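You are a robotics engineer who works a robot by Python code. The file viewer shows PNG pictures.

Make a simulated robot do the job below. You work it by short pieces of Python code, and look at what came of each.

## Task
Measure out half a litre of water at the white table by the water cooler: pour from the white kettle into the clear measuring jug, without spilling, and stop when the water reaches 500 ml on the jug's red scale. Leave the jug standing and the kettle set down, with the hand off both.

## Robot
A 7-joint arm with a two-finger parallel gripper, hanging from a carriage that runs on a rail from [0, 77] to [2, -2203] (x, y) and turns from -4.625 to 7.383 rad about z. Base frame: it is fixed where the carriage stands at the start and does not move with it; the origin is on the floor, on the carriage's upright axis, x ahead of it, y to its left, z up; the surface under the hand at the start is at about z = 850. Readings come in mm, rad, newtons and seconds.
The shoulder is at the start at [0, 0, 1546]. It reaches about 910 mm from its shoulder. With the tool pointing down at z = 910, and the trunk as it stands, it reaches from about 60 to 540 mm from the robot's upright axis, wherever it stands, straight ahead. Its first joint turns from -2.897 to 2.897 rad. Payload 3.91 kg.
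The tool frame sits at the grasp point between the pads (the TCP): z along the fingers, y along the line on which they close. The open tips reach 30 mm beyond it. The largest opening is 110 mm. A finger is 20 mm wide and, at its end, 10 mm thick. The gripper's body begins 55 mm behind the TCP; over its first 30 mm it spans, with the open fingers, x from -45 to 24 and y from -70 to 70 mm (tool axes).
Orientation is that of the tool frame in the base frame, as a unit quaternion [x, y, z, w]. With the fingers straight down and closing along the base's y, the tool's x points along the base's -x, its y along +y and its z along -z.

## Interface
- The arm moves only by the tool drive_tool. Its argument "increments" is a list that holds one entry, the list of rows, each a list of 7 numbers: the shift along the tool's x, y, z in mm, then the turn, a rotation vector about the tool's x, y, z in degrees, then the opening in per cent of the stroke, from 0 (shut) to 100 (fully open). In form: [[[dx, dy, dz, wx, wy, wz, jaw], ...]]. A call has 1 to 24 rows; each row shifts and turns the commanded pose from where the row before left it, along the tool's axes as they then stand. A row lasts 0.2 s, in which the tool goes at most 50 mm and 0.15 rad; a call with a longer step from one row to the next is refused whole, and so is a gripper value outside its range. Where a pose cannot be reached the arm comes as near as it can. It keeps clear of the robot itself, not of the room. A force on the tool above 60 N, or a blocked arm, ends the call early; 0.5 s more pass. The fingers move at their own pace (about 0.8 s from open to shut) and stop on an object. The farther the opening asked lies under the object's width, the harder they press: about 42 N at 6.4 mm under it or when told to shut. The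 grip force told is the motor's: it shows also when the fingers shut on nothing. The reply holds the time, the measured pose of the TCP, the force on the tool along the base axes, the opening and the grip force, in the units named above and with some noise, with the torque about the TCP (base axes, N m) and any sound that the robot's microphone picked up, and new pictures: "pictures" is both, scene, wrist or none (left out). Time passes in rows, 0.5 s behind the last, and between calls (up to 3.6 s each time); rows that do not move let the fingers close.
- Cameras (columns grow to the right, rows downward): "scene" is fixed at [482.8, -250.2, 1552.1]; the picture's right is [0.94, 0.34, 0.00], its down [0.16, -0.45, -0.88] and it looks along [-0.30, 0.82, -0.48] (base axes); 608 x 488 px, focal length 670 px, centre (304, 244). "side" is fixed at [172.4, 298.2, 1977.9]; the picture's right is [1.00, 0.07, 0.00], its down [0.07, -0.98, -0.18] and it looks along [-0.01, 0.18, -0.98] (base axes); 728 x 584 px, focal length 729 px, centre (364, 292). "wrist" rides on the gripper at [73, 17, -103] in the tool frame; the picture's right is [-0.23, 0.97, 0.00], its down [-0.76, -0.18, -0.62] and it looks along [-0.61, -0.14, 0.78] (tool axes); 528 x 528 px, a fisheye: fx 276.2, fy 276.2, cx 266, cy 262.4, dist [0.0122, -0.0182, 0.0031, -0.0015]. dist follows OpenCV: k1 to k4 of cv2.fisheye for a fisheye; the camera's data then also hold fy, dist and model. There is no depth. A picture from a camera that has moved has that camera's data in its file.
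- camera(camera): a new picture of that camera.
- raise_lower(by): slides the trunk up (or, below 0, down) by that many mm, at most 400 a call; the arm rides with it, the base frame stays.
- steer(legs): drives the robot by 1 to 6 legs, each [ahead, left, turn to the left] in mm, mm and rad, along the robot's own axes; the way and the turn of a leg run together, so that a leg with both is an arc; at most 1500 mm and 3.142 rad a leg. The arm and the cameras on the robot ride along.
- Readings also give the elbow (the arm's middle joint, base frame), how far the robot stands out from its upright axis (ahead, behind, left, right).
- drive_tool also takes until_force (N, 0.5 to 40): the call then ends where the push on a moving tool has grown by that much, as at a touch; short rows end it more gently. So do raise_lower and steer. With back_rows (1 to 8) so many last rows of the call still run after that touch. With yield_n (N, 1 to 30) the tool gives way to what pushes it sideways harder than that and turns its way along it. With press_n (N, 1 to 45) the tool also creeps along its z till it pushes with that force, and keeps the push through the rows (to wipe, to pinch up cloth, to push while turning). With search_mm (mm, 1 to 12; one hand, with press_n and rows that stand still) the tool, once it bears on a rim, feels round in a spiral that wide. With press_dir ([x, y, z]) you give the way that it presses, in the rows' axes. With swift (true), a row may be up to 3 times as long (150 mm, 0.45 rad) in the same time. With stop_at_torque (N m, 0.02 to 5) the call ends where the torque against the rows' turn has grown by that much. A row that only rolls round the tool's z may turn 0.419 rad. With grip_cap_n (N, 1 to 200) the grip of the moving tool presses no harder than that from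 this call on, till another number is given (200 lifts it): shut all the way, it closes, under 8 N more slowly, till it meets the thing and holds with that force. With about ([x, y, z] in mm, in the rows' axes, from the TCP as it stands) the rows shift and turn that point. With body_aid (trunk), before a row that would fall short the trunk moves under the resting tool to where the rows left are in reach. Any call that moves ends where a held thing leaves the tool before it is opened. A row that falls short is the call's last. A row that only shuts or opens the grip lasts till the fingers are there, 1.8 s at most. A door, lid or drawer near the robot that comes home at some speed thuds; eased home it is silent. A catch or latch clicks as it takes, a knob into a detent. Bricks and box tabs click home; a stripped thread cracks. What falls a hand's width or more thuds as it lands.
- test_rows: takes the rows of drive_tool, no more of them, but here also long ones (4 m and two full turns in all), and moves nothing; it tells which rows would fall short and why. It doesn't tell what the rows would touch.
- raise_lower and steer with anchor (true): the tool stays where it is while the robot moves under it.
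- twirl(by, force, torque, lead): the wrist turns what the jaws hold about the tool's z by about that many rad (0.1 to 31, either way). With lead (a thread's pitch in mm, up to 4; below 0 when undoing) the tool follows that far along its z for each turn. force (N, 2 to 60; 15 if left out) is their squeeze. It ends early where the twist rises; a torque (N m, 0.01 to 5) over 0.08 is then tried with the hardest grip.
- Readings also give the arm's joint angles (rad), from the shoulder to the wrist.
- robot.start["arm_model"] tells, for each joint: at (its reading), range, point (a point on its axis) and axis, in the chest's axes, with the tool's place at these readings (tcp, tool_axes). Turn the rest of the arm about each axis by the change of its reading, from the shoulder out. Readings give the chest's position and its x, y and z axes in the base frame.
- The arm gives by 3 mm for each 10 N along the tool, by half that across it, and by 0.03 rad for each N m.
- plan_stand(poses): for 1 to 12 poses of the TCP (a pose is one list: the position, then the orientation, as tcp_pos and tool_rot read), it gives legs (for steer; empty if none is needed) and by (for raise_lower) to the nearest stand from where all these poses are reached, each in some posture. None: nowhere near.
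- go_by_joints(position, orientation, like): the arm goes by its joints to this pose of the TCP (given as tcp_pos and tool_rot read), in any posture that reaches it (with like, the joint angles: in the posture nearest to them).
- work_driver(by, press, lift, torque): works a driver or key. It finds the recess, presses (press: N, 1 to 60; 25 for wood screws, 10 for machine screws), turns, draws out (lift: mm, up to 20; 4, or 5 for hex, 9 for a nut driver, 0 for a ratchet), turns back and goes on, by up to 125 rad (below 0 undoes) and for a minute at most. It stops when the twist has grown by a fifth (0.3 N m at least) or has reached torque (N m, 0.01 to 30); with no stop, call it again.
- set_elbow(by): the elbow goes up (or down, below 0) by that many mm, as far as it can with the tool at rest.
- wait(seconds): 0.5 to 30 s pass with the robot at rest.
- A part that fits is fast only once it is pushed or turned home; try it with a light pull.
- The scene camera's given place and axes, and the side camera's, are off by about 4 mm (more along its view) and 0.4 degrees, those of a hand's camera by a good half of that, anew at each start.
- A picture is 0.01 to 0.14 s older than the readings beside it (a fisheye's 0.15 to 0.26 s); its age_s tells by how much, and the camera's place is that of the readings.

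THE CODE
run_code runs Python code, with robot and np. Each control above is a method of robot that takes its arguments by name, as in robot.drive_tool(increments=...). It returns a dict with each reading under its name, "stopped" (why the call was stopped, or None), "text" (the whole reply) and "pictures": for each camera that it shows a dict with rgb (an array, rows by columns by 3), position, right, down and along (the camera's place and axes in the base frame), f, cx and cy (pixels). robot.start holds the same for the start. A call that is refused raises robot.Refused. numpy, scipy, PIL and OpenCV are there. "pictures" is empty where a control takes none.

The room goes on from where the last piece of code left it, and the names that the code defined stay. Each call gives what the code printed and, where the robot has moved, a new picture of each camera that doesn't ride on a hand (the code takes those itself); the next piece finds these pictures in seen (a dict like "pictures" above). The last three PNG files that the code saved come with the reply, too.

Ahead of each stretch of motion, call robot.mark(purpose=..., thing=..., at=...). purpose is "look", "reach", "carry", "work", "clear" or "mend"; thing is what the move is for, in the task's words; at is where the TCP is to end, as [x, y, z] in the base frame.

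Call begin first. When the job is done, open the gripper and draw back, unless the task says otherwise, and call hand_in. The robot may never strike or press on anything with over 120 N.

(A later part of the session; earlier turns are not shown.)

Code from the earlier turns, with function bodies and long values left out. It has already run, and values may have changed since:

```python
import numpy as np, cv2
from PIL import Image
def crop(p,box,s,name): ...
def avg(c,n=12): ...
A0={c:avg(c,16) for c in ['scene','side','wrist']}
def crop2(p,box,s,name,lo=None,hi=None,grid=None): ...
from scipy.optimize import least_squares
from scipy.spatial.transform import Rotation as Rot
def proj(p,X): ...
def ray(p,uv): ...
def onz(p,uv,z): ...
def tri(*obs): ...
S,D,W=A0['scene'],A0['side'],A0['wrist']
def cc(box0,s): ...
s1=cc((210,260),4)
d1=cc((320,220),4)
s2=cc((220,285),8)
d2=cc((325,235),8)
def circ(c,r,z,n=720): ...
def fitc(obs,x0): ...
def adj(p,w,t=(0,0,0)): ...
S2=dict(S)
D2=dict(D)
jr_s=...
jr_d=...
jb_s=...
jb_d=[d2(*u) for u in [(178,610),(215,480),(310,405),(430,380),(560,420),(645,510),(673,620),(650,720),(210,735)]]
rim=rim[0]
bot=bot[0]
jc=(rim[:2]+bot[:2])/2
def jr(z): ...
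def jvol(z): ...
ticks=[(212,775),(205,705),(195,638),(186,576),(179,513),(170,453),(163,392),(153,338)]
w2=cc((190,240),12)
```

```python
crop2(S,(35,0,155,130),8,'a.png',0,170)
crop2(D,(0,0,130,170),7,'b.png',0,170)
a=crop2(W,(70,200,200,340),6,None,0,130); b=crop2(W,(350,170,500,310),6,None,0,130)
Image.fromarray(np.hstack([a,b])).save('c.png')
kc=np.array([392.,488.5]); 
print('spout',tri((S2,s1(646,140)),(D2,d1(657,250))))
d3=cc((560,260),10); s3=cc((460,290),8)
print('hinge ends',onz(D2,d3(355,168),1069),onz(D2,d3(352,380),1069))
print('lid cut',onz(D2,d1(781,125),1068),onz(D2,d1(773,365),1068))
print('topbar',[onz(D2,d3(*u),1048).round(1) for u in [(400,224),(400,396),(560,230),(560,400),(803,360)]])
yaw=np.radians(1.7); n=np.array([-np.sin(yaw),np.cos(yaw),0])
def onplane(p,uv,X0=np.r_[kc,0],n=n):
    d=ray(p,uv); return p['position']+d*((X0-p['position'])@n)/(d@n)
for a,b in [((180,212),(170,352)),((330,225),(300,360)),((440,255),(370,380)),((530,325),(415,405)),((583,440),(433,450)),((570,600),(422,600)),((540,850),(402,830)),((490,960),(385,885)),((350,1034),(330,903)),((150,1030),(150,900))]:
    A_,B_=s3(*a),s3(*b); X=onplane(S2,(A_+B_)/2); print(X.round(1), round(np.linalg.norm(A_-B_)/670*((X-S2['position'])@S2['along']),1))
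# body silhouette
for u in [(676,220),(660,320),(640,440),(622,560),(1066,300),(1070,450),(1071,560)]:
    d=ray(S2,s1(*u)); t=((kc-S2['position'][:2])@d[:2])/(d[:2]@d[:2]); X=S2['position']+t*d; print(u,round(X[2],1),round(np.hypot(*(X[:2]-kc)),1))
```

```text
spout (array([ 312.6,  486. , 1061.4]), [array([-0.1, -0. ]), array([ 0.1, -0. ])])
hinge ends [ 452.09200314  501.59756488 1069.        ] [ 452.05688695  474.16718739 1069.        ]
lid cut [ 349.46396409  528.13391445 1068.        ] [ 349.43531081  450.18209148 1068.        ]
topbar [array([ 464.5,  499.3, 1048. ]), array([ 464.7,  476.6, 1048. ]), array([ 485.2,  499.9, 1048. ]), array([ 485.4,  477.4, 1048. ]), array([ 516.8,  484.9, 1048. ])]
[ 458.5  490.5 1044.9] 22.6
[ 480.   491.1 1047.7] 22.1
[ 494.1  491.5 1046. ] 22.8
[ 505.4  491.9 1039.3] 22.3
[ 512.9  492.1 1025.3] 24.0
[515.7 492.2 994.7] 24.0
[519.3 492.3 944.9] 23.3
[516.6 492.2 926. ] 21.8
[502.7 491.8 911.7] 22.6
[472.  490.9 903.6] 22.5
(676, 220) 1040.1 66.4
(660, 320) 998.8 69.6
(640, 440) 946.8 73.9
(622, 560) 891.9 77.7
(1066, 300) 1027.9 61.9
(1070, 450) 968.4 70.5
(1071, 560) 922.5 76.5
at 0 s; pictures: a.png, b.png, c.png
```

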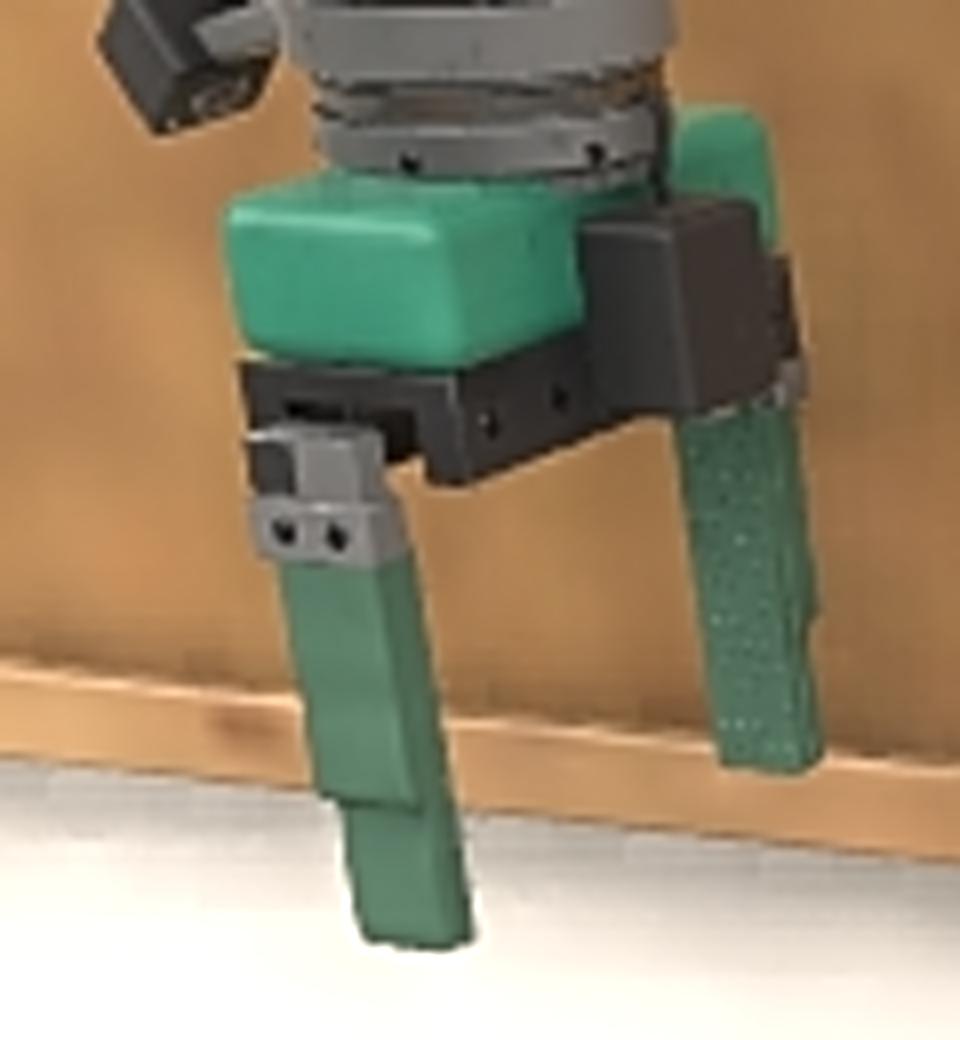

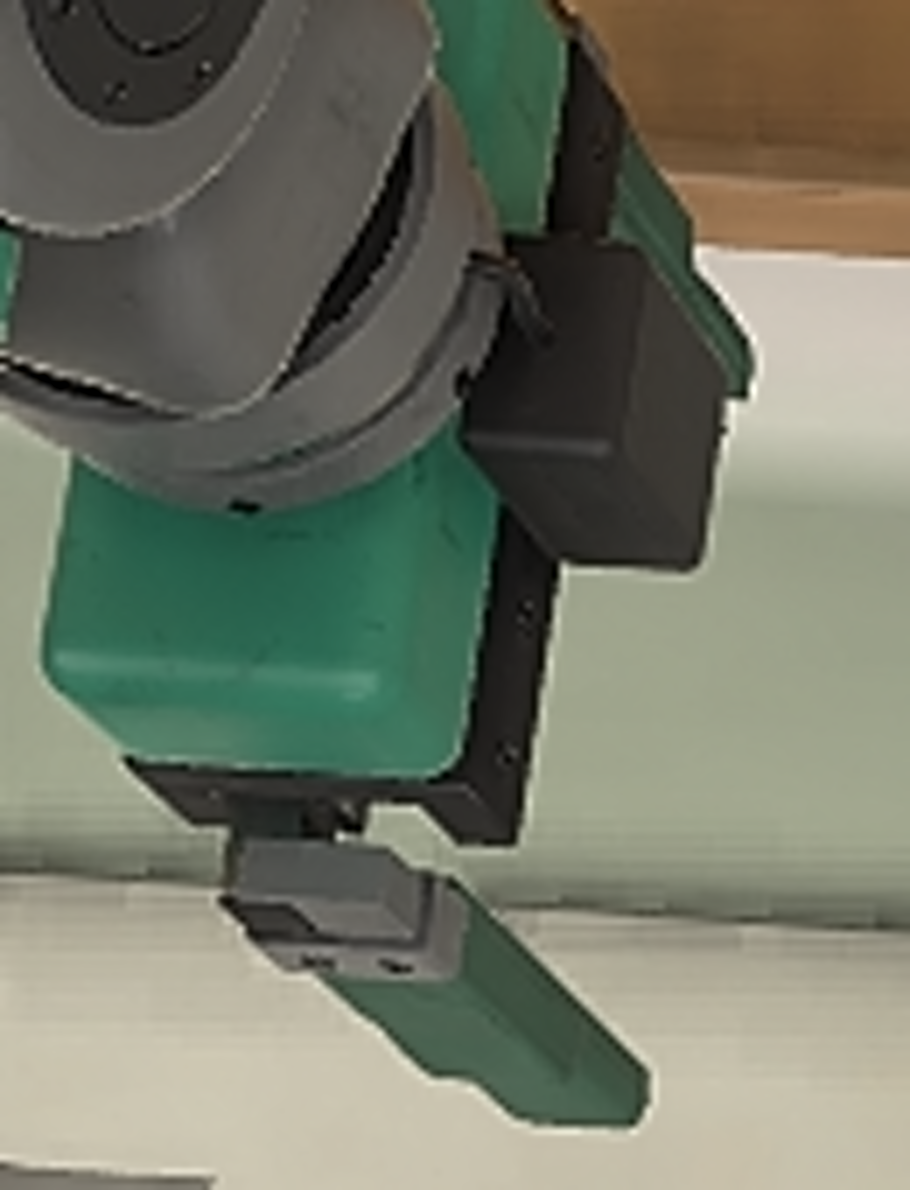

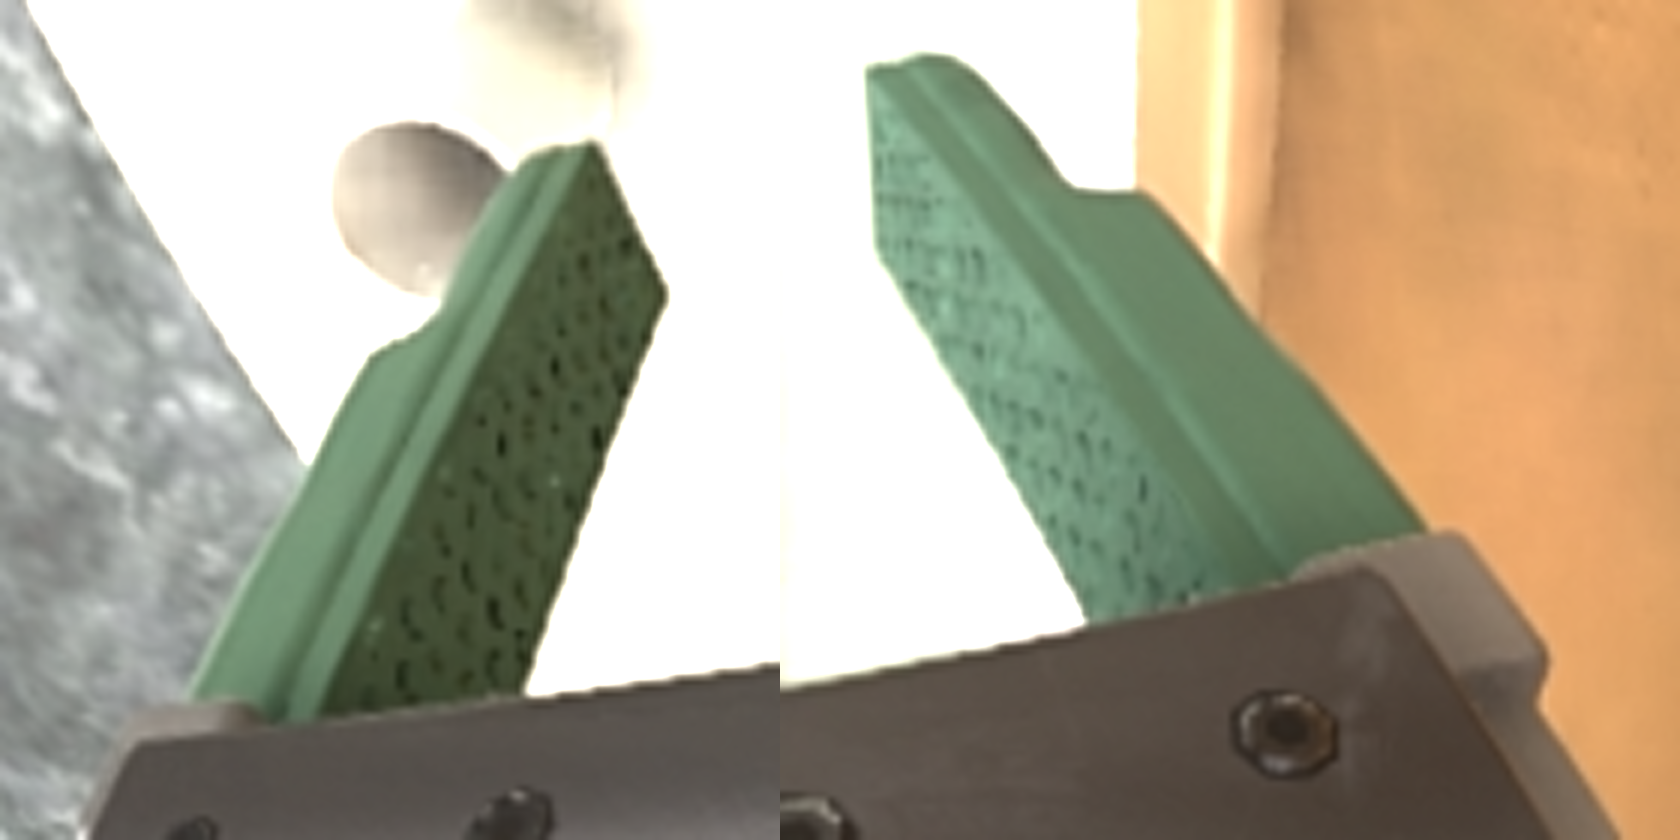

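```python
AM=robot.start['arm_model']; q0=np.array(AM['at']); PT=np.array(AM['point']); AX=np.array(AM['axis']); RG=np.array(AM['range'])
def fk(q):
    R=np.eye(3); t=np.zeros(3); pts=[]
    for i in range(7):
        pts.append(R@PT[i]+t)
        Ri=Rot.from_rotvec(AX[i]/np.linalg.norm(AX[i])*(q[i]-q0[i])).as_matrix()
        t=t+R@(PT[i]-Ri@PT[i]); R=R@Ri
    return R@np.array(AM['tcp'])+t, R@np.array(AM['tool_axes']).T, np.array(pts)
def ik(p,R,q,chest):
    def f(x):
        a,b,_=fk(x); return np.r_[(a+chest-p)/100,Rot.from_matrix(b@R.T).as_rotvec()*3,(x-q)*0.01]
    r=least_squares(f,q,bounds=(RG[:,0],RG[:,1])); return r.x,np.linalg.norm(r.fun[:6])
Rd=np.diag([-1.,1,-1])
def Ry(th): return Rot.from_euler('y',-th,degrees=True).as_matrix()
G=np.array([472,488.5,1018.]); LIP=np.array([312.6,487.5,1061.5])
def pose_from_lip(L,th): return np.array(L)+Ry(th)@(G-LIP), Ry(th)@Rd
poses=[(G+[0,0,100],Rd),(G,Rd),(G+[0,0,50],Rd)]+[pose_from_lip(L,t) for L,t in [((280,480,1105),15),((230,472,1075),35),((195,470,1030),55),((195,470,1020),70),((195,470,1015),85)]]
print(robot.plan_stand(poses=[list(map(float,np.r_[p,Rot.from_matrix(R).as_quat()])) for p,R in poses])['text'])
for cz in (1446,):
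    chest=np.array([0,77,cz]); q=q0.copy(); prev=np.array([-151,615,1161.])
    for s in np.linspace(0,1,10): q,e=ik(prev+(poses[0][0]-prev)*s,Rd,q,chest)
    for p,R in poses:
        q,e=ik(p,R,q,chest); print(p.round(),q.round(2),round(e,3),(fk(q)[2][3]+chest).round())
# gripper geometry in tool frame
s4=cc((35,0),8); d4=cc((0,0),7); T0=np.array(robot.start['tcp_pos'])
for nme,a,b in [('tip outer +x',(443,950),(636,1127)),('rail low corner +x',(458,487),(517,843)),('rail top corner -x',(237,362),(123,760)),('block low',(695,415),(700,570)),('metal low +x',(373,568),(455,980)),('metal low -x',(262,560),(285,968))]:
    X,e=tri((S2,s4(*a)),(D2,d4(*b))); print(nme,(X-T0).round(1),e)
print('board corner',tri((S2,(375,132)),(D2,(457,57))))
```

```text
legs: [[-0.1, 74.2, 0.0]]
by: -200.0
[ 472.  488. 1118.] [-1.26  1.27  1.43  1.08 -1.24 -1.55  0.19] 0.0 [ 141.  389. 1344.]
[ 472.  488. 1018.] [-1.18  1.15  1.48  0.88 -1.19 -1.37  0.28] 0.0 [ 159.  364. 1304.]
[ 472.  488. 1068.] [-1.23  1.21  1.46  1.   -1.21 -1.46  0.22] 0.0 [ 147.  379. 1323.]
[ 445.  481. 1104.] [-1.51  1.13  1.43  1.41 -1.15 -1.37  0.15] 0.0 [  56.  399. 1300.]
[ 386.  473. 1131.] [-1.89  0.96  1.45  1.77 -1.12 -1.19  0.23] 0.0 [ -58.  368. 1246.]
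[ 322.  471. 1136.] [-2.28  0.75  1.53  1.91 -1.27 -1.    0.58] 0.0 [-130.  285. 1186.]
[ 290.  471. 1155.] [-2.5   0.59  1.55  1.92 -1.49 -0.98  0.89] 0.0 [-136.  226. 1151.]
[ 252.  471. 1170.] [-2.7   0.42  1.55  1.88 -1.74 -1.08  1.19] 0.0 [-115.  173. 1121.]
tip outer +x [  7.8 -61.8 -28.6] [array([2.3, 0.1]), array([-2.8,  1.3])]
rail low corner +x [ 20.5 -51.9  55.9] [array([3.2, 0.2]), array([-4.2,  1.9])]
rail top corner -x [-25.  -50.8  74.3] [array([2.7, 0.3]), array([-3.7,  1.7])]
block low [ 43.9 -12.5  62.2] [array([2.3, 0.1]), array([-3.1,  1.4])]
metal low +x [ 10.2 -67.3  44.1] [array([2.5, 0.2]), array([-3.2,  1.5])]
metal low -x [-14.1 -66.9  43.3] [array([2.5, 0.2]), array([-3.3,  1.5])]
board corner (array([ 250. ,  717.4, 1204. ]), [array([-0.3,  0.1]), array([ 0.4, -0.2])])
at 0 s; pictures: scene, side
```

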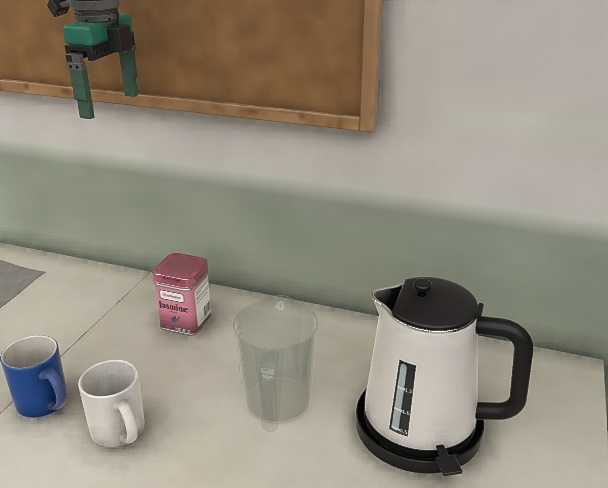

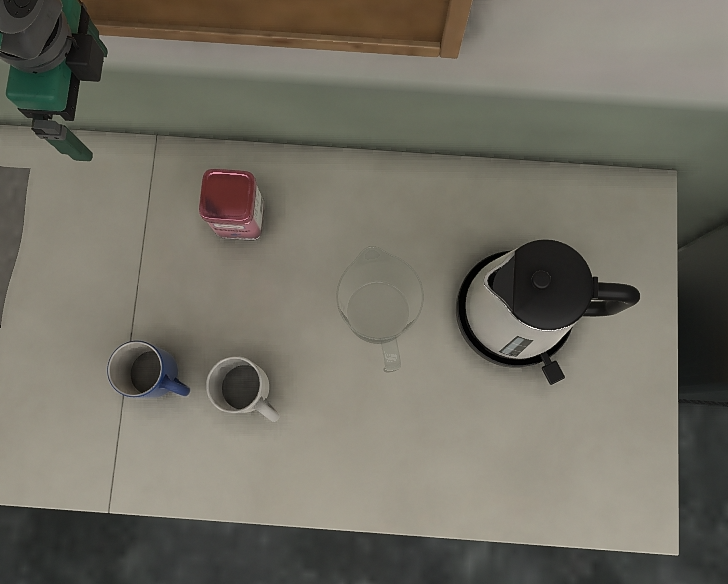

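```python
from scipy.spatial.transform import Slerp
last=robot.start
def cur(r=None):
    r=r or last
    return np.array(r['tcp_pos'],float),Rot.from_quat(r['tool_rot']).as_matrix()
def rows_from(poses,jaws,p,R):
    out=[]
    for (p2,R2),j in zip(poses,jaws):
        out.append([float(v) for v in np.r_[R.T@(p2-p),Rot.from_matrix(R.T@R2).as_rotvec(degrees=True),j]]); p,R=p2,R2
    return out
def ease(n): 
    s=np.arange(1,n+1)/n; return s*s*(3-2*s)
def line(p2,R2,n,j0,j1=None):
    p,R=cur(); j1=j0 if j1 is None else j1
    sl=Slerp([0,1],Rot.from_matrix([R,R2])); s=ease(n)
    return rows_from([(p+(np.array(p2)-p)*t,sl(min(t,1)).as_matrix()) for t in s],[j0+(j1-j0)*t for t in s],p,R)
def show(r): print({k:r.get(k) for k in ['time_s','tcp_pos','tool_rot','wrist_force','torque','width','finger_force','joint angles','elbow','stopped']})
def drive(rows,**k):
    global last
    last=robot.drive_tool(increments=[rows],**k); return last
rows=line([470,414,1261],Rd,22,100,50)
print(robot.test_rows(increments=[rows])['text'])
robot.mark(purpose='reach',thing='white kettle',at=[470,488,1018])
show(drive(rows))
last=robot.steer(legs=[[0,74,0]]); print(last['text'])
A1={c:avg(c,6) for c in ['scene','side','wrist']}; L1=last
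crop(A1['wrist'],(0,0,528,528),2,'c.png')
```

```text
every row is in reach
{'time_s': 4.8, 'tcp_pos': [469.1, 414.4, 1261.8], 'tool_rot': [-0.001, 1.0, 0.0, 0.001], 'wrist_force': [-0.5, 0.3, 0.6], 'torque': [-0.02, 0.0, 0.0], 'width': 55.2, 'finger_force': 0.1, 'joint angles': [-1.278, 1.325, 1.412, 1.133, -1.279, -1.604, 0.169], 'elbow': [137.8, 319.2, 1463.9], 'stopped': None}
time_s: 6.1
tcp_pos: [467.9, 488.8, 1260.6]
tool_rot: [-0.001, 1.0, 0.0, 0.001]
wrist_force: [0.2, -1.1, -0.5]
torque: [0.02, 0.03, 0.0]
width: 55.2
finger_force: 0.1
joint angles: [-1.279, 1.323, 1.412, 1.134, -1.279, -1.604, 0.169]
elbow: [134.7, 395.3, 1466.2]
trunk travel left (down, up): [-469.0, 111.0]
robot x, y, heading: [-0.9, 74.8, 0.002]
stands out: [514.0, 94.0, 471.0, 94.0]
chest position: [-0.6, 73.1, 1546.9]
chest axes: [[1.0, 0.0022, 0.0], [-0.0022, 1.0, -0.0001], [0.0, 0.0001, 1.0]]
at 6 s; pictures: scene, side, c.png
```

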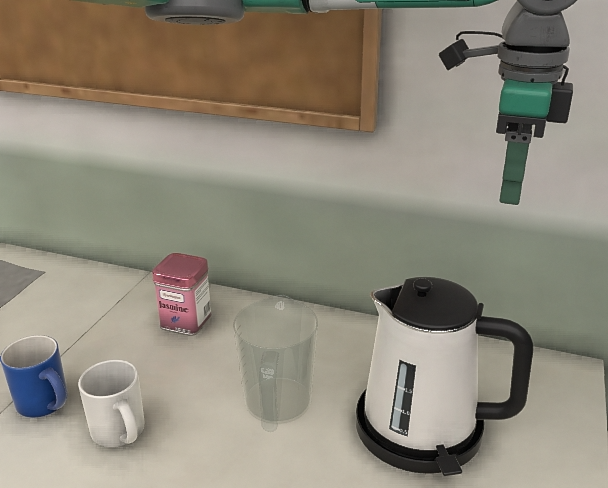

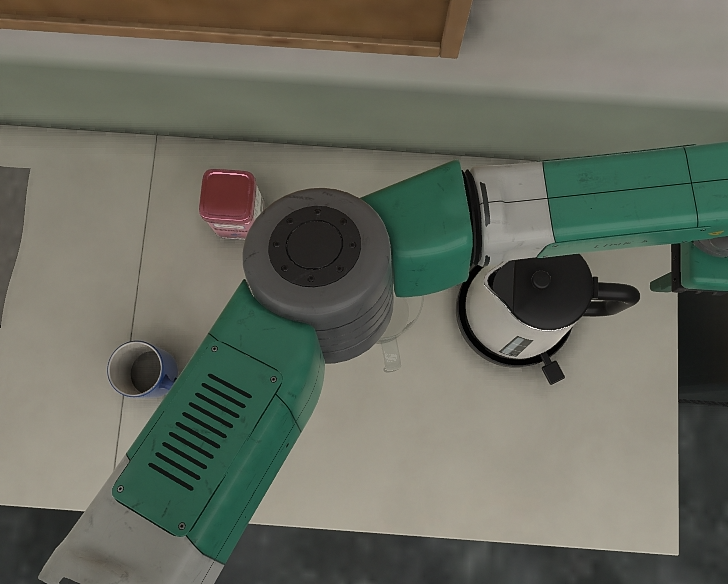

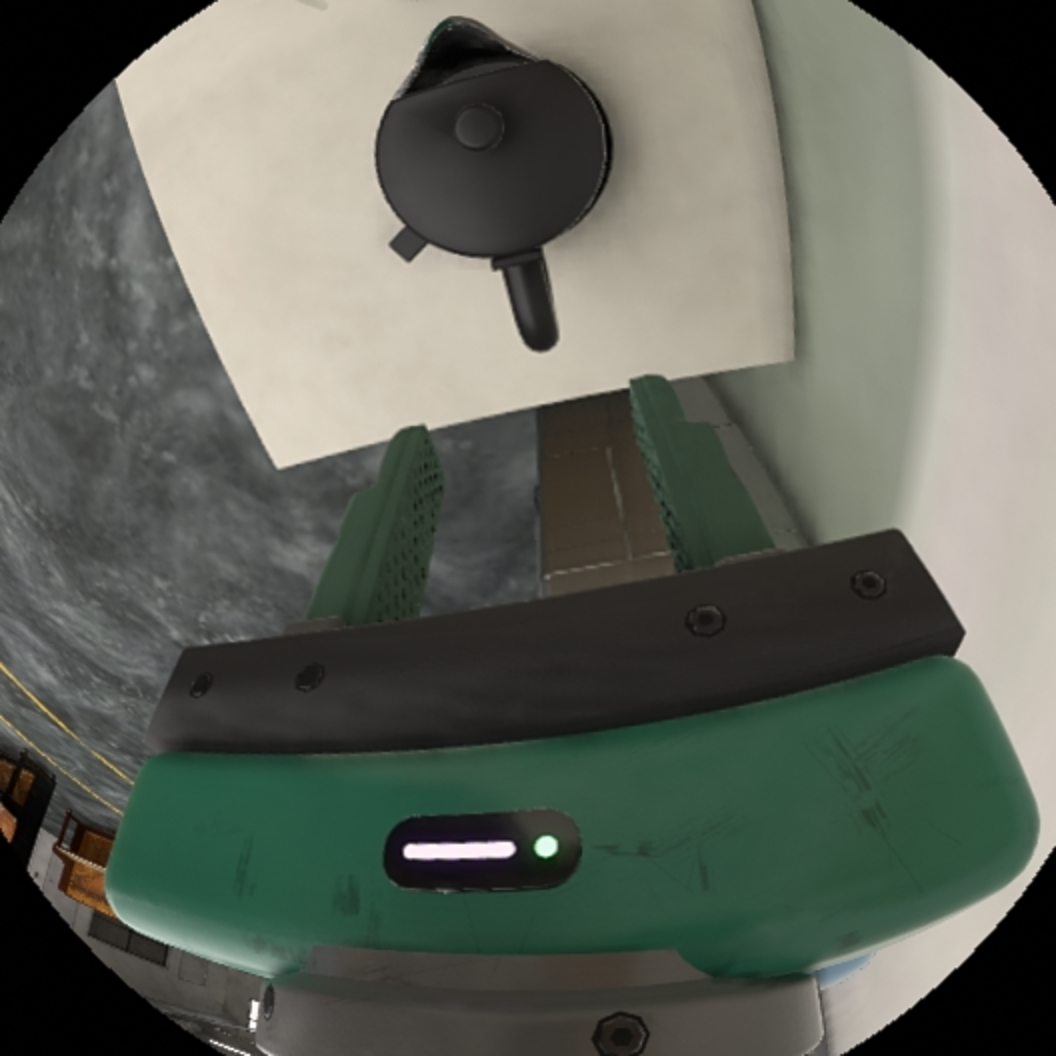

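```python
last=robot.raise_lower(by=-150); print(last['text'])
A2={c:avg(c,10) for c in ['scene','side','wrist']}; L2=last
crop2(A2['wrist'],(130,0,400,330),4,'c.png',0,200)
crop2(A2['scene'],(410,130,570,350),5,'a.png',0,200)
crop2(A1['wrist'],(170,0,320,190),6,'b.png',0,200)
```

```text
time_s: 8.6
tcp_pos: [467.8, 489.6, 1112.1]
tool_rot: [-0.001, 1.0, 0.0, 0.001]
wrist_force: [0.0, -0.9, -0.4]
torque: [0.01, -0.02, 0.04]
width: 55.2
finger_force: 0.1
joint angles: [-1.279, 1.319, 1.408, 1.133, -1.274, -1.606, 0.169]
elbow: [134.5, 395.0, 1317.2]
trunk travel left (down, up): [-319.0, 261.0]
robot x, y, heading: [-0.9, 75.0, 0.002]
stands out: [514.0, 94.0, 471.0, 94.0]
chest position: [0.1, 74.3, 1398.8]
chest axes: [[1.0, 0.0022, 0.0], [-0.0022, 1.0, 0.0], [0.0, 0.0, 1.0]]
at 9 s; pictures: scene, side, c.png, a.png, b.png
```

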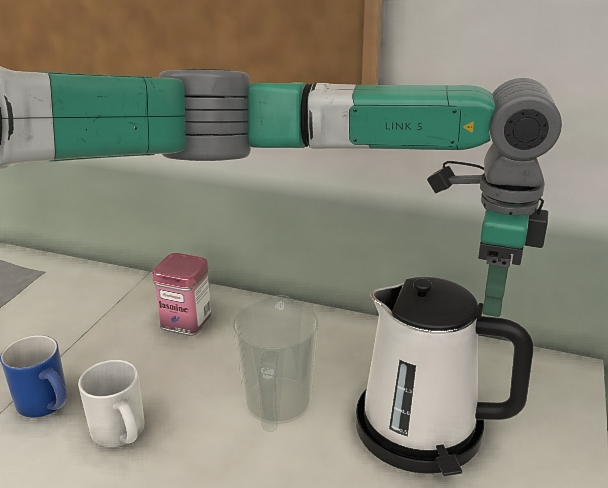

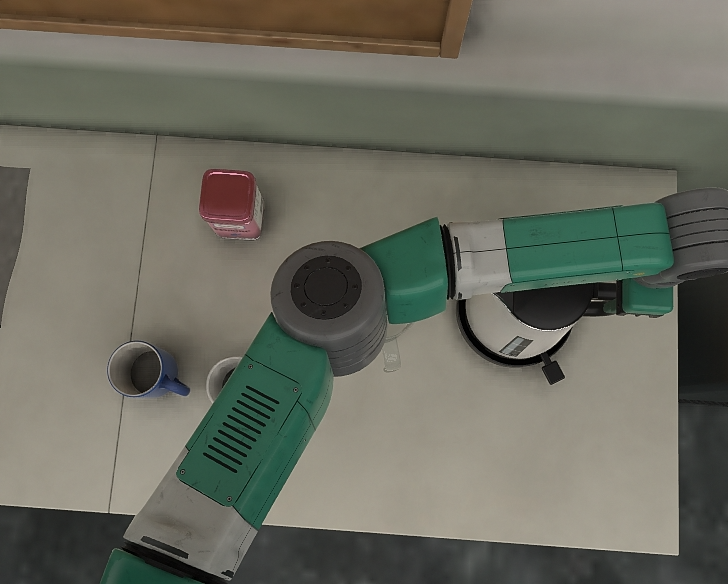

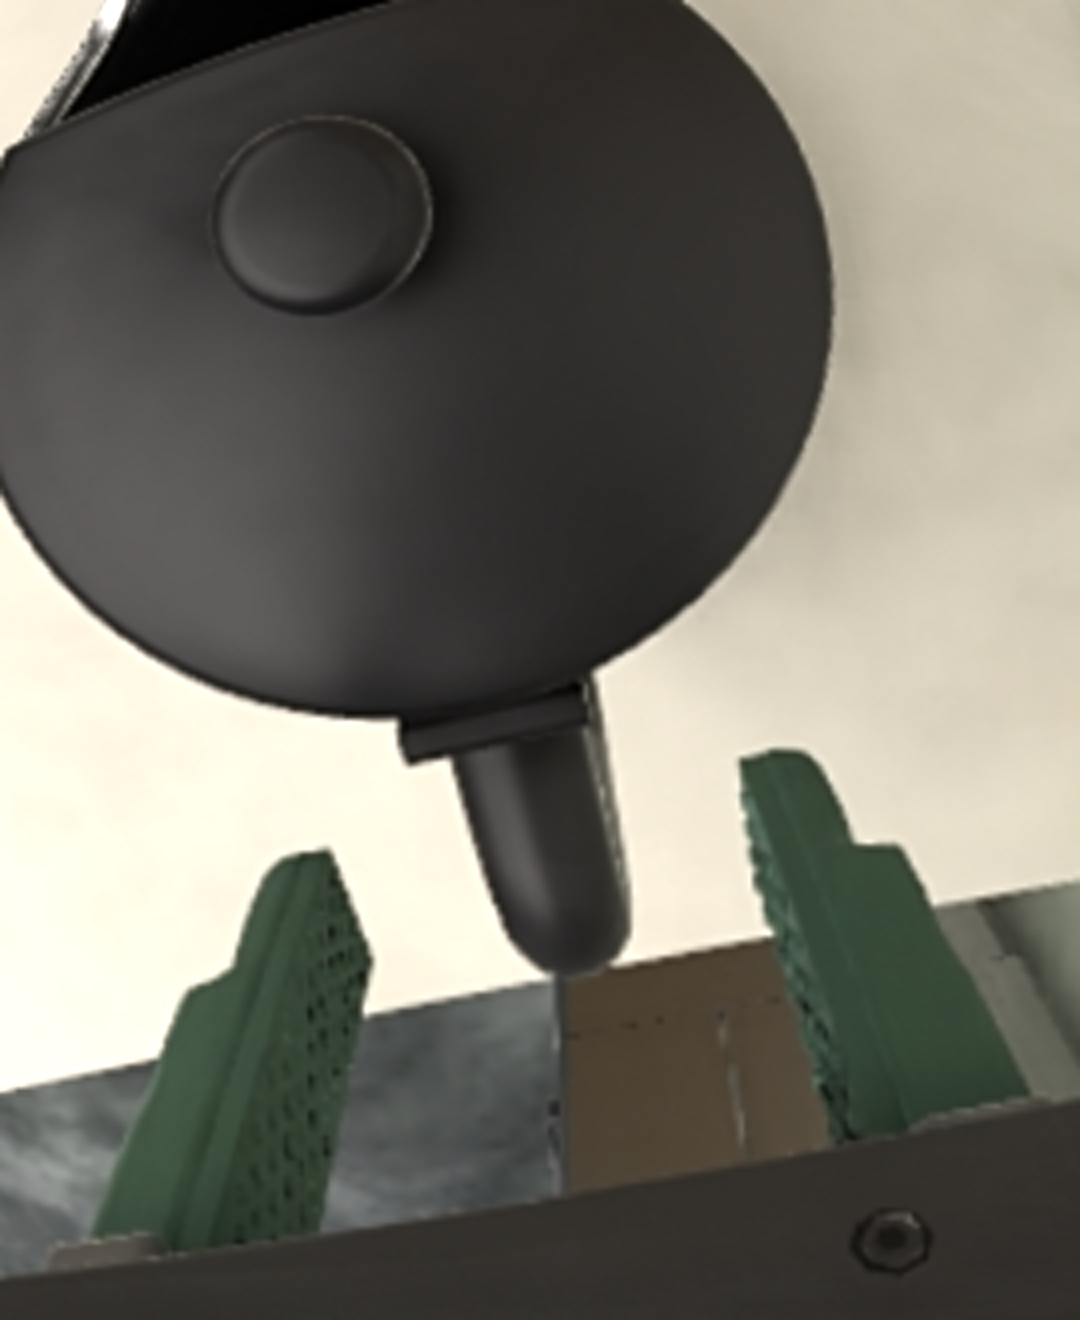

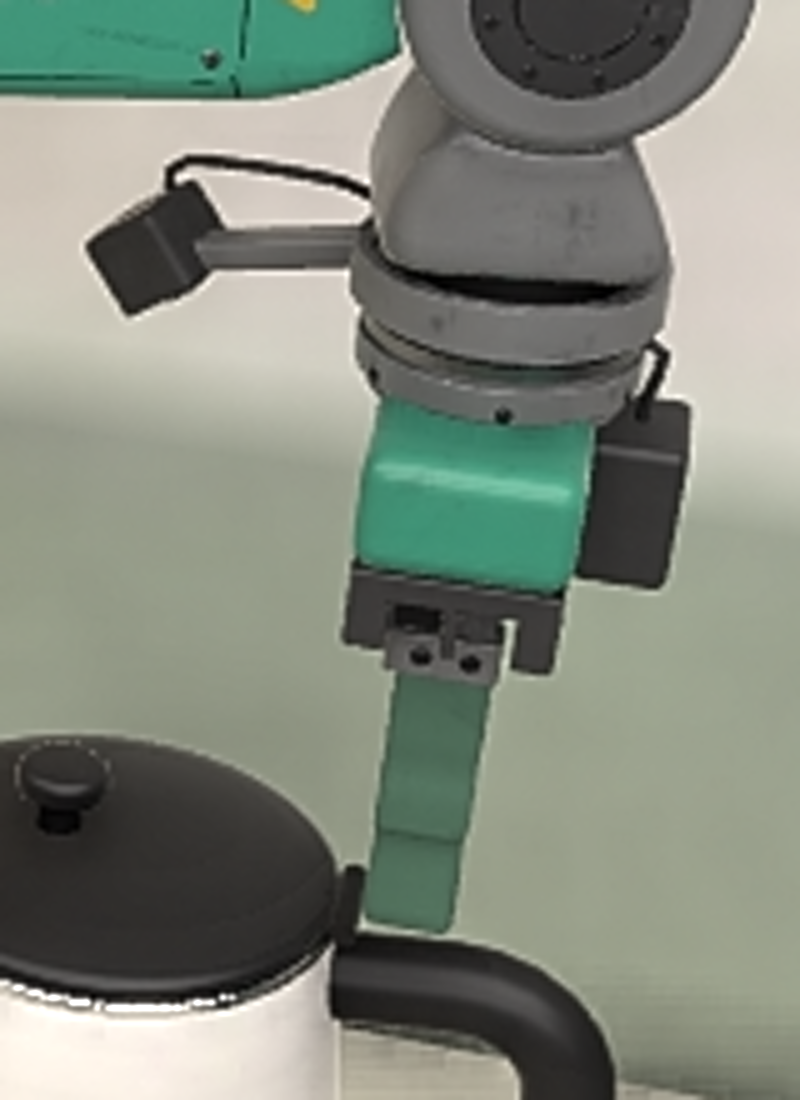

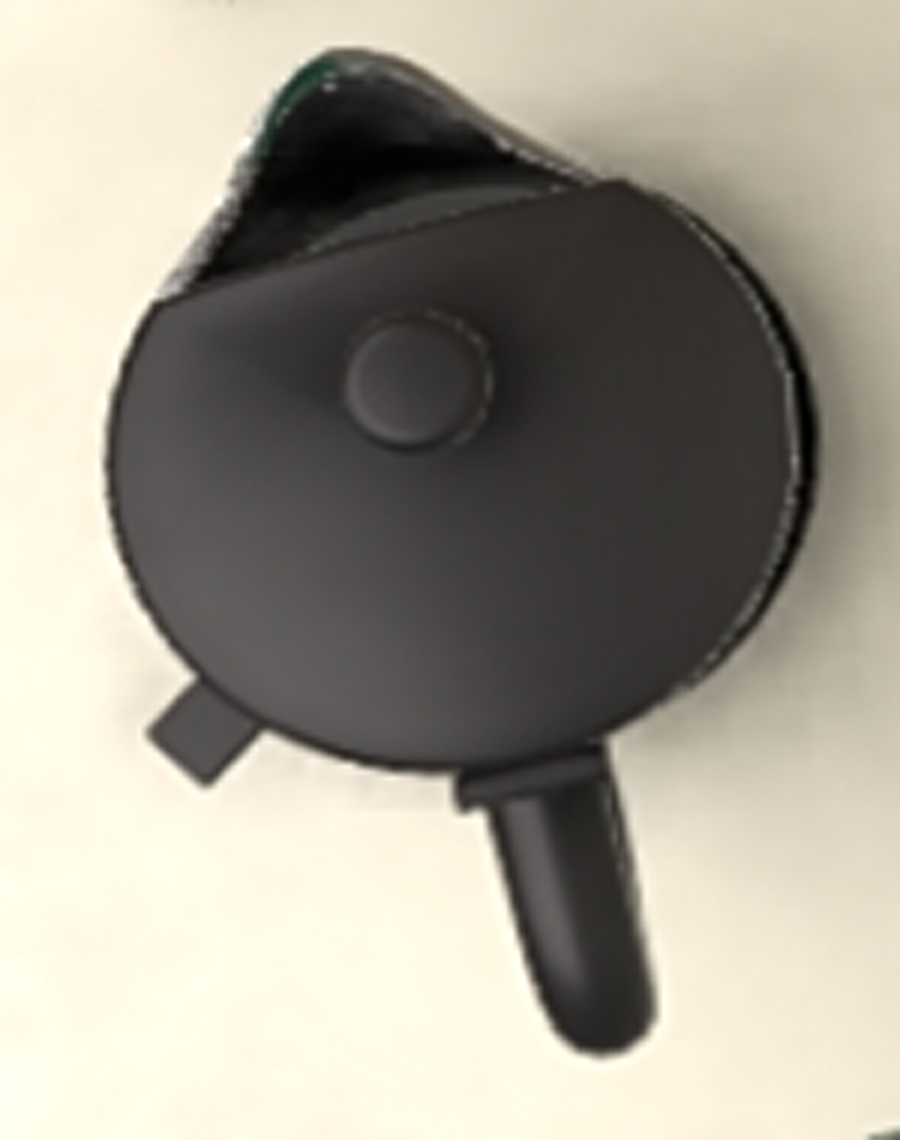

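```python
W1,W2=A1['wrist'],A2['wrist']
wa=cc((170,0),6); wb=cc((130,0),4); wf=cc((0,0),2); s5=cc((410,130),5)
Ls={'W0':robot.start,'W1':L1,'W2':L2}; Ws={'W0':W,'W1':W1,'W2':W2}
pts={
 'knob':([378,489,1090],{'S':s1(852,97),'D':d1(886,237),'W1':wa(420,380),'W2':wb(322,215)}),
 'hingeA':([452,501,1069],{'S':s5(354,870),'D':d3(355,168),'W1':wa(605,760),'W2':wb(586,702)}),
 'hingeB':([452,474,1069],{'S':s5(346,936),'D':d3(352,380),'W1':wa(459,793),'W2':wb(403,742)}),
 'cutA':([349,528,1068],{'S':s1(785,77),'D':d1(781,125),'W1':wa(622,180)}),
 'cutB':([349,450,1068],{'S':s1(729,212),'D':d1(773,367),'W1':wa(155,303),'W2':wb(8,152)}),
 'spout':([312,486,1061],{'S':s1(644,138),'D':d1(656,250),'W1':wa(338,48)}),
 'sw1':([444,373,890],{'S':s1(937,857),'D':d1(923,660),'W1':wa(147,735)}),
 'sw2':([465,386,890],{'S':s1(1008,849),'D':d1(981,629),'W1':wa(207,788)}),
 'tc1':([647,733,850],{'S':np.array((603,360)),'D':np.array((677,170)),'W1':wf(794,358)}),
 'tc2':([647,130,850],{'D':np.array((678.5,554.5)),'W1':wf(279,469)}),
 'seam':([-199,734,850],{'D':np.array((157,135)),'W0':wf(648,154)}),
 'seam2':([-199,130,850],{'D':np.array((108.5,513)),'W0':wf(120,339)}),
}
def toolpt(L,v): p,R=cur(L); return p+R@np.array(v,float)
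wl=cc((70,200),6); wr=cc((350,170),6)
known=[(toolpt(L2,[10,-27.6,30]),'W2',wb(329,850)),(toolpt(L2,[-10,-27.6,30]),'W2',wb(373,962)),(toolpt(L2,[10,27.6,30]),'W2',wb(739,759)),
 (toolpt(robot.start,[10,-55,30]),'W0',wl(596,143)),(toolpt(robot.start,[-10,-55,30]),'W0',wl(669,293)),(toolpt(robot.start,[10,55,30]),'W0',wr(866-780,68)),(toolpt(robot.start,[-10,55,30]),'W0',wr(877-780,250)),
 (toolpt(L2,[0,-36.5,29.5]),'S',s5(408,928)),(toolpt(robot.start,[0,-64,29.5]),'S',s4(402,947)),(toolpt(robot.start,[-10,55,30]),'S',s4(803,774)),(toolpt(robot.start,[-10,-55,30]),'D',d4(650,1078)),(toolpt(L1,[0,-36.5,29.5]),'S',np.array((509,204)))]
def cams(x):
    C={'S':adj(S,x[0:3],x[3:6]),'D':adj(D,x[6:9],x[9:12])}
    for i,k in enumerate(Ws):
        p,R=cur(Ls[k]); C[k]=adj(Ws[k],R@x[12:15],R@x[15:18]+x[18+3*i:21+3*i])
    return C
names=list(pts)
sig=np.r_[[.005]*3,[4]*3,[.005]*3,[4]*3,[.003]*3,[2]*3,[.6]*9]
def res(x):
    C=cams(x); o=list(x[:27]/sig)
    for i,nm in enumerate(names):
        X=x[27+3*i:30+3*i]
        for k,uv in pts[nm][1].items(): o+=list((proj(C[k],X)[0]-uv)/.6)
        if nm[:2] in('tc','se'): o.append((X[2]-x[-1])/.5)
    for X,k,uv in known: o+=list((proj(C[k],X)[0]-uv)/.8)
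    return np.array(o)
r=least_squares(res,np.r_[np.zeros(27),np.concatenate([pts[n][0] for n in names]),850.],x_scale=np.r_[sig,np.ones(3*len(names)+1)],loss='soft_l1')
xb=r.x; C=cams(xb); print((xb[:27]/sig).round(1),np.abs(r.fun).max(),np.sqrt((r.fun**2).mean()),xb[-1])
K={nm:xb[27+3*i:30+3*i] for i,nm in enumerate(names)}
for k in K: print(k,K[k].round(1))
rim=fitc([(C['S'],jr_s),(C['D'],jr_d)],[190,470,1000,58]); bot=fitc([(C['S'],jb_s),(C['D'],jb_d)],[190,470,855,48]); print(rim,bot); rim=rim[0]; bot=bot[0]; jc=(rim[:2]+bot[:2])/2
def tickz(p,uv,which):
    d=ray(p,uv); ts=np.arange(300,1200,.05); X=p['position']+ts[:,None]*d
    e=np.hypot(*(X[:,:2]-jc).T)-jr(X[:,2])-2
    j=np.where(np.diff(np.sign(e)))[0][which]; return round(X[j,2],1),round(jvol(X[j,2]))
print([tickz(C['S'],s2(*t),1) for t in ticks])
print([tickz(C['W0'],w2(*t),0) for t in [(497,196),(485,244),(477,290),(467,340),(460,385),(450,432),(437,488),(425,537)]])
zb=K['hingeA'][2]-21
print('bar',[onz(C['W2'],wb(*u),zb).round(1) for u in [(455,775),(590,745),(480,870),(612,850)]],[onz(C['W1'],wa(*u),zb).round(1) for u in [(492,830),(610,800),(520,950),(635,930)]])
```

```text
[-1.1  0.8 -0.8 -0.2  0.9 -0.3 -0.8  0.3  0.8  0.2 -0.1 -0.  -0.  -1.6
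  2.2 -0.4  0.6 -0.1  0.3 -0.2 -0.4  0.7 -0.4  0.3 -1.1  1.1  0. ] 3.433341840357874 0.7598117020356183 847.5076206368523
knob [ 379.   486.6 1087.7]
hingeA [ 452.   499.5 1065.6]
hingeB [ 452.7  472.2 1063.6]
cutA [ 349.5  525.6 1066.2]
cutB [ 349.7  445.5 1064. ]
spout [ 311.3  486.1 1058. ]
sw1 [443.3 370.7 889. ]
sw2 [464.1 382.9 887.9]
tc1 [647.4 733.5 847.5]
tc2 [649.3 137.1 847.5]
seam [-200.6  731.5  847.5]
seam2 [-199.9  134.2  847.5]
(array([180.4, 467.7, 993.7,  59.8]), array([-0. , -0.1, -0.5,  0.2,  1.2,  0.4, -0.9, -0.4,  0.3,  0.3,  0.8,
       -0.2, -0.3,  0.2,  0.2, -0.3, -0.4, -0.7,  0.7, -0.1, -0.1, -0. ])) (array([180.3, 465.5, 854.4,  48.1]), array([ 0. , -0.2,  0.3, -0.1, -0.2, -0.7, -0.2,  0.2, -0.1,  0.2, -0.1,
       -0.8,  0.1,  0.5,  0.5,  0.1, -0. ,  0.2,  0.3]))
[(np.float64(871.8), 130), (np.float64(887.7), 254), (np.float64(903.5), 385), (np.float64(918.0), 508), (np.float64(931.9), 632), (np.float64(945.6), 759), (np.float64(958.8), 886), (np.float64(971.3), 1009)]
[(np.float64(865.5), 82), (np.float64(881.6), 206), (np.float64(896.7), 327), (np.float64(912.2), 458), (np.float64(925.8), 578), (np.float64(939.4), 701), (np.float64(954.8), 847), (np.float64(967.8), 974)]
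bar [array([ 467.7,  474.4, 1044.6]), array([ 467.7,  497.6, 1044.6]), array([ 486.6,  473.7, 1044.6]), array([ 488.1,  497.2, 1044.6])] [array([ 464.9,  474.2, 1044.6]), array([ 464.3,  497.5, 1044.6]), array([ 490.2,  473.4, 1044.6]), array([ 491.4,  496.3, 1044.6])]
at 9 s; pictures: none, as the robot has not moved
```

```python
robot.mark(purpose='reach',thing='white kettle',at=[471.5,485.8,1013])
show(drive(line([471.5,485.8,1024],Rd,8,50,42)))
p,R=cur()
show(drive(line([471.5,485.8,1011],Rd,6,42),until_force=4)); print(last['text'])
A3={c:avg(c,6) for c in ['scene','side','wrist']}; L3=last
crop2(A3['wrist'],(0,0,528,528),2,'c.png',0,200)
crop2(A3['scene'],(400,220,560,430),5,'a.png',0,200)
```

```text
{'time_s': 10.6, 'tcp_pos': [472.5, 485.5, 1024.7], 'tool_rot': [-0.003, 1.0, -0.001, 0.0], 'wrist_force': [0.0, 0.2, -0.5], 'torque': [0.01, 0.0, 0.01], 'width': 46.2, 'finger_force': 0.1, 'joint angles': [-1.227, 1.199, 1.438, 1.011, -1.189, -1.484, 0.222], 'elbow': [147.5, 373.9, 1275.2], 'stopped': None}
{'time_s': 12.7, 'tcp_pos': [472.7, 487.0, 1013.0], 'tool_rot': [0.002, 1.0, 0.0, -0.001], 'wrist_force': [-1.0, 0.1, 1.6], 'torque': [0.04, 0.02, 0.01], 'width': 46.2, 'finger_force': 0.0, 'joint angles': [-1.22, 1.203, 1.47, 0.988, -1.208, -1.452, 0.234], 'elbow': [149.4, 374.0, 1271.5], 'stopped': "stopped in row 6: the force on the tool changed by as much as was asked; the commanded pose now lies on the row's line, as far along as the tool got"}
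time_s: 12.7
tcp_pos: [472.7, 487.0, 1013.0]
tool_rot: [0.002, 1.0, 0.0, -0.001]
wrist_force: [-1.0, 0.1, 1.6]
torque: [0.04, 0.02, 0.01]
width: 46.2
finger_force: 0.0
joint angles: [-1.22, 1.203, 1.47, 0.988, -1.208, -1.452, 0.234]
elbow: [149.4, 374.0, 1271.5]
joints allow a turn about the tool's z of: [2.793, -3.316]
trunk travel left (down, up): [-319.0, 261.0]
robot x, y, heading: [-0.9, 75.0, 0.002]
stands out: [519.0, 94.0, 468.0, 94.0]
chest position: [0.3, 73.5, 1396.5]
chest axes: [[1.0, 0.0023, 0.0001], [-0.0023, 1.0, 0.0], [-0.0001, 0.0, 1.0]]
stopped in row 6: the force on the tool changed by as much as was asked; the commanded pose now lies on the row's line, as far along as the tool got
at 13 s; pictures: scene, side, c.png, a.png
```

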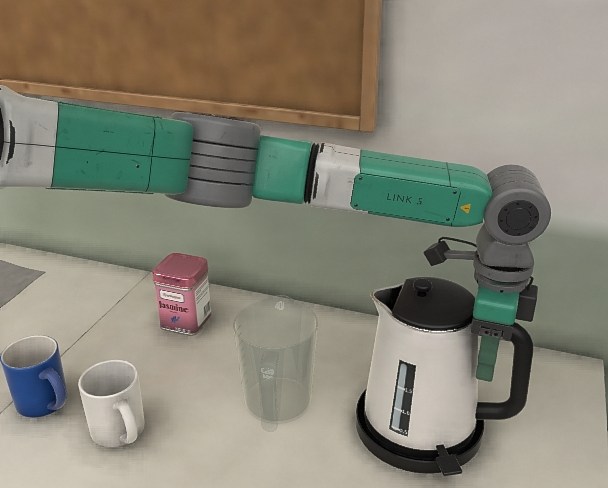

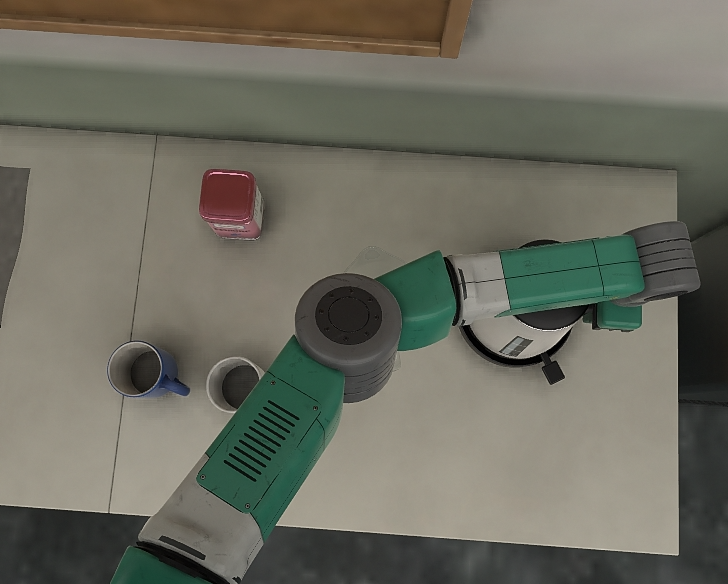

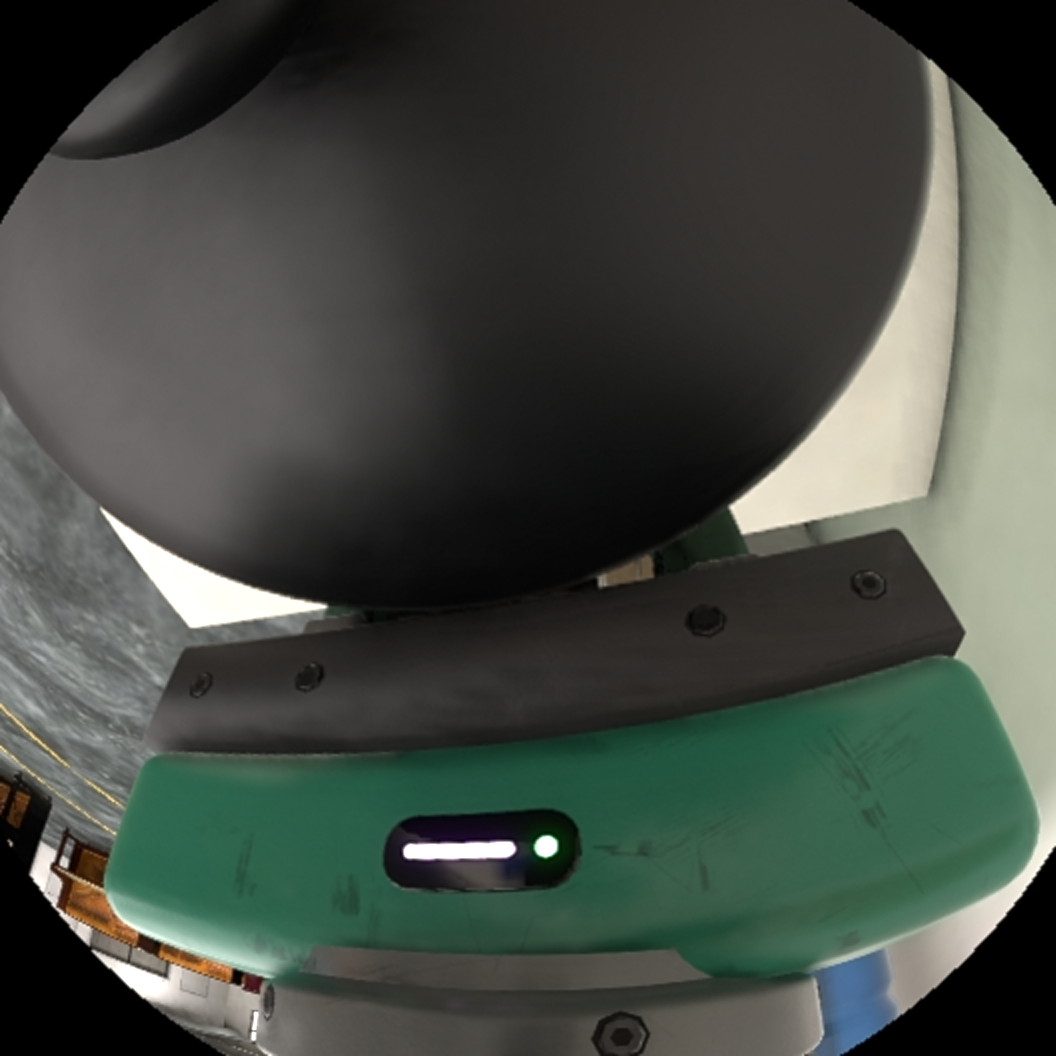

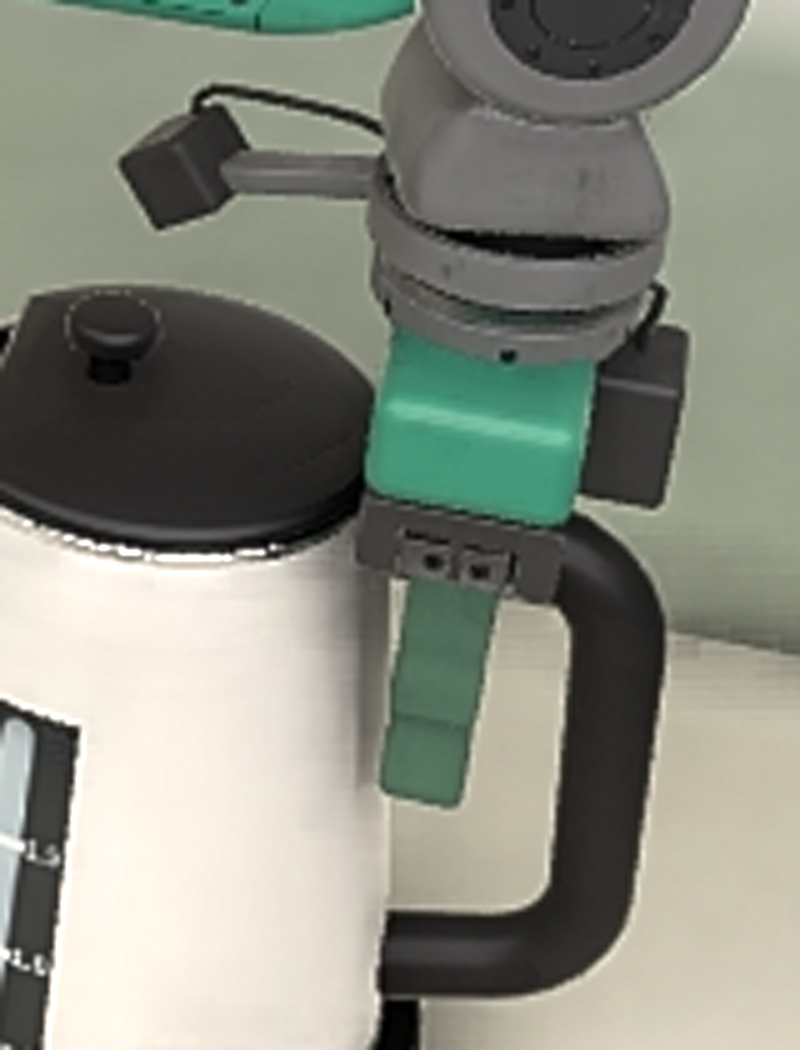

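```python
show(drive([[1.0,-1.0,0,0,0,0,30],[0,0,0,0,0,0,0],[0,0,0,0,0,0,0],[0,0,0,0,0,0,0]])); LG=last
AG={c:avg(c,6) for c in ['scene','wrist']}
pG,RGr=cur()
if 15<last['width']<25:
    robot.mark(purpose='carry',thing='white kettle',at=[float(pG[0]),float(pG[1]),float(pG[2]+45)])
    show(drive(line(pG+[0,0,45],Ry(-2)@RGr,10,0)+[[0]*7]*8)); print(last['text'])
    A4={c:avg(c,6) for c in ['scene','side','wrist']}; L4=last
    Image.fromarray(np.hstack([crop2(AG['wrist'],(0,0,528,400),1.5,None,0,200),crop2(A4['wrist'],(0,0,528,400),1.5,None,0,200)])).save('c.png')
    crop2(A4['scene'],(340,200,570,488),4,'a.png',0,230)
```

```text
{'time_s': 13.7, 'tcp_pos': [472.4, 486.6, 1012.9], 'tool_rot': [0.002, 1.0, 0.0, -0.001], 'wrist_force': [2.9, 1.1, 1.7], 'torque': [-0.1, 0.27, -0.01], 'width': 23.4, 'finger_force': 42.1, 'joint angles': [-1.223, 1.201, 1.471, 0.995, -1.206, -1.454, 0.232], 'elbow': [145.5, 374.3, 1273.3], 'stopped': None}
{'time_s': 18.1, 'tcp_pos': [470.5, 483.8, 1055.3], 'tool_rot': [0.001, 1.0, 0.002, -0.017], 'wrist_force': [-0.5, -0.1, -12.9], 'torque': [0.02, -0.79, 0.0], 'width': 23.4, 'finger_force': 42.4, 'joint angles': [-1.227, 1.255, 1.436, 1.04, -1.222, -1.553, 0.204], 'elbow': [149.3, 381.9, 1291.3], 'stopped': None}
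time_s: 18.1
tcp_pos: [470.5, 483.8, 1055.3]
tool_rot: [0.001, 1.0, 0.002, -0.017]
wrist_force: [-0.5, -0.1, -12.9]
mean force: [-0.1, 0.15, -13.85]
torque: [0.02, -0.79, 0.0]
width: 23.4
finger_force: 42.4
joint angles: [-1.227, 1.255, 1.436, 1.04, -1.222, -1.553, 0.204]
elbow: [149.3, 381.9, 1291.3]
joints allow a turn about the tool's z of: [2.793, -3.316]
trunk travel left (down, up): [-319.0, 261.0]
robot x, y, heading: [-0.9, 75.0, 0.002]
stands out: [525.0, 94.0, 466.0, 94.0]
chest position: [-0.2, 73.0, 1396.5]
chest axes: [[1.0, 0.0022, -0.0005], [-0.0022, 1.0, -0.0006], [0.0005, 0.0006, 1.0]]
at 18 s; pictures: scene, side, c.png, a.png
```

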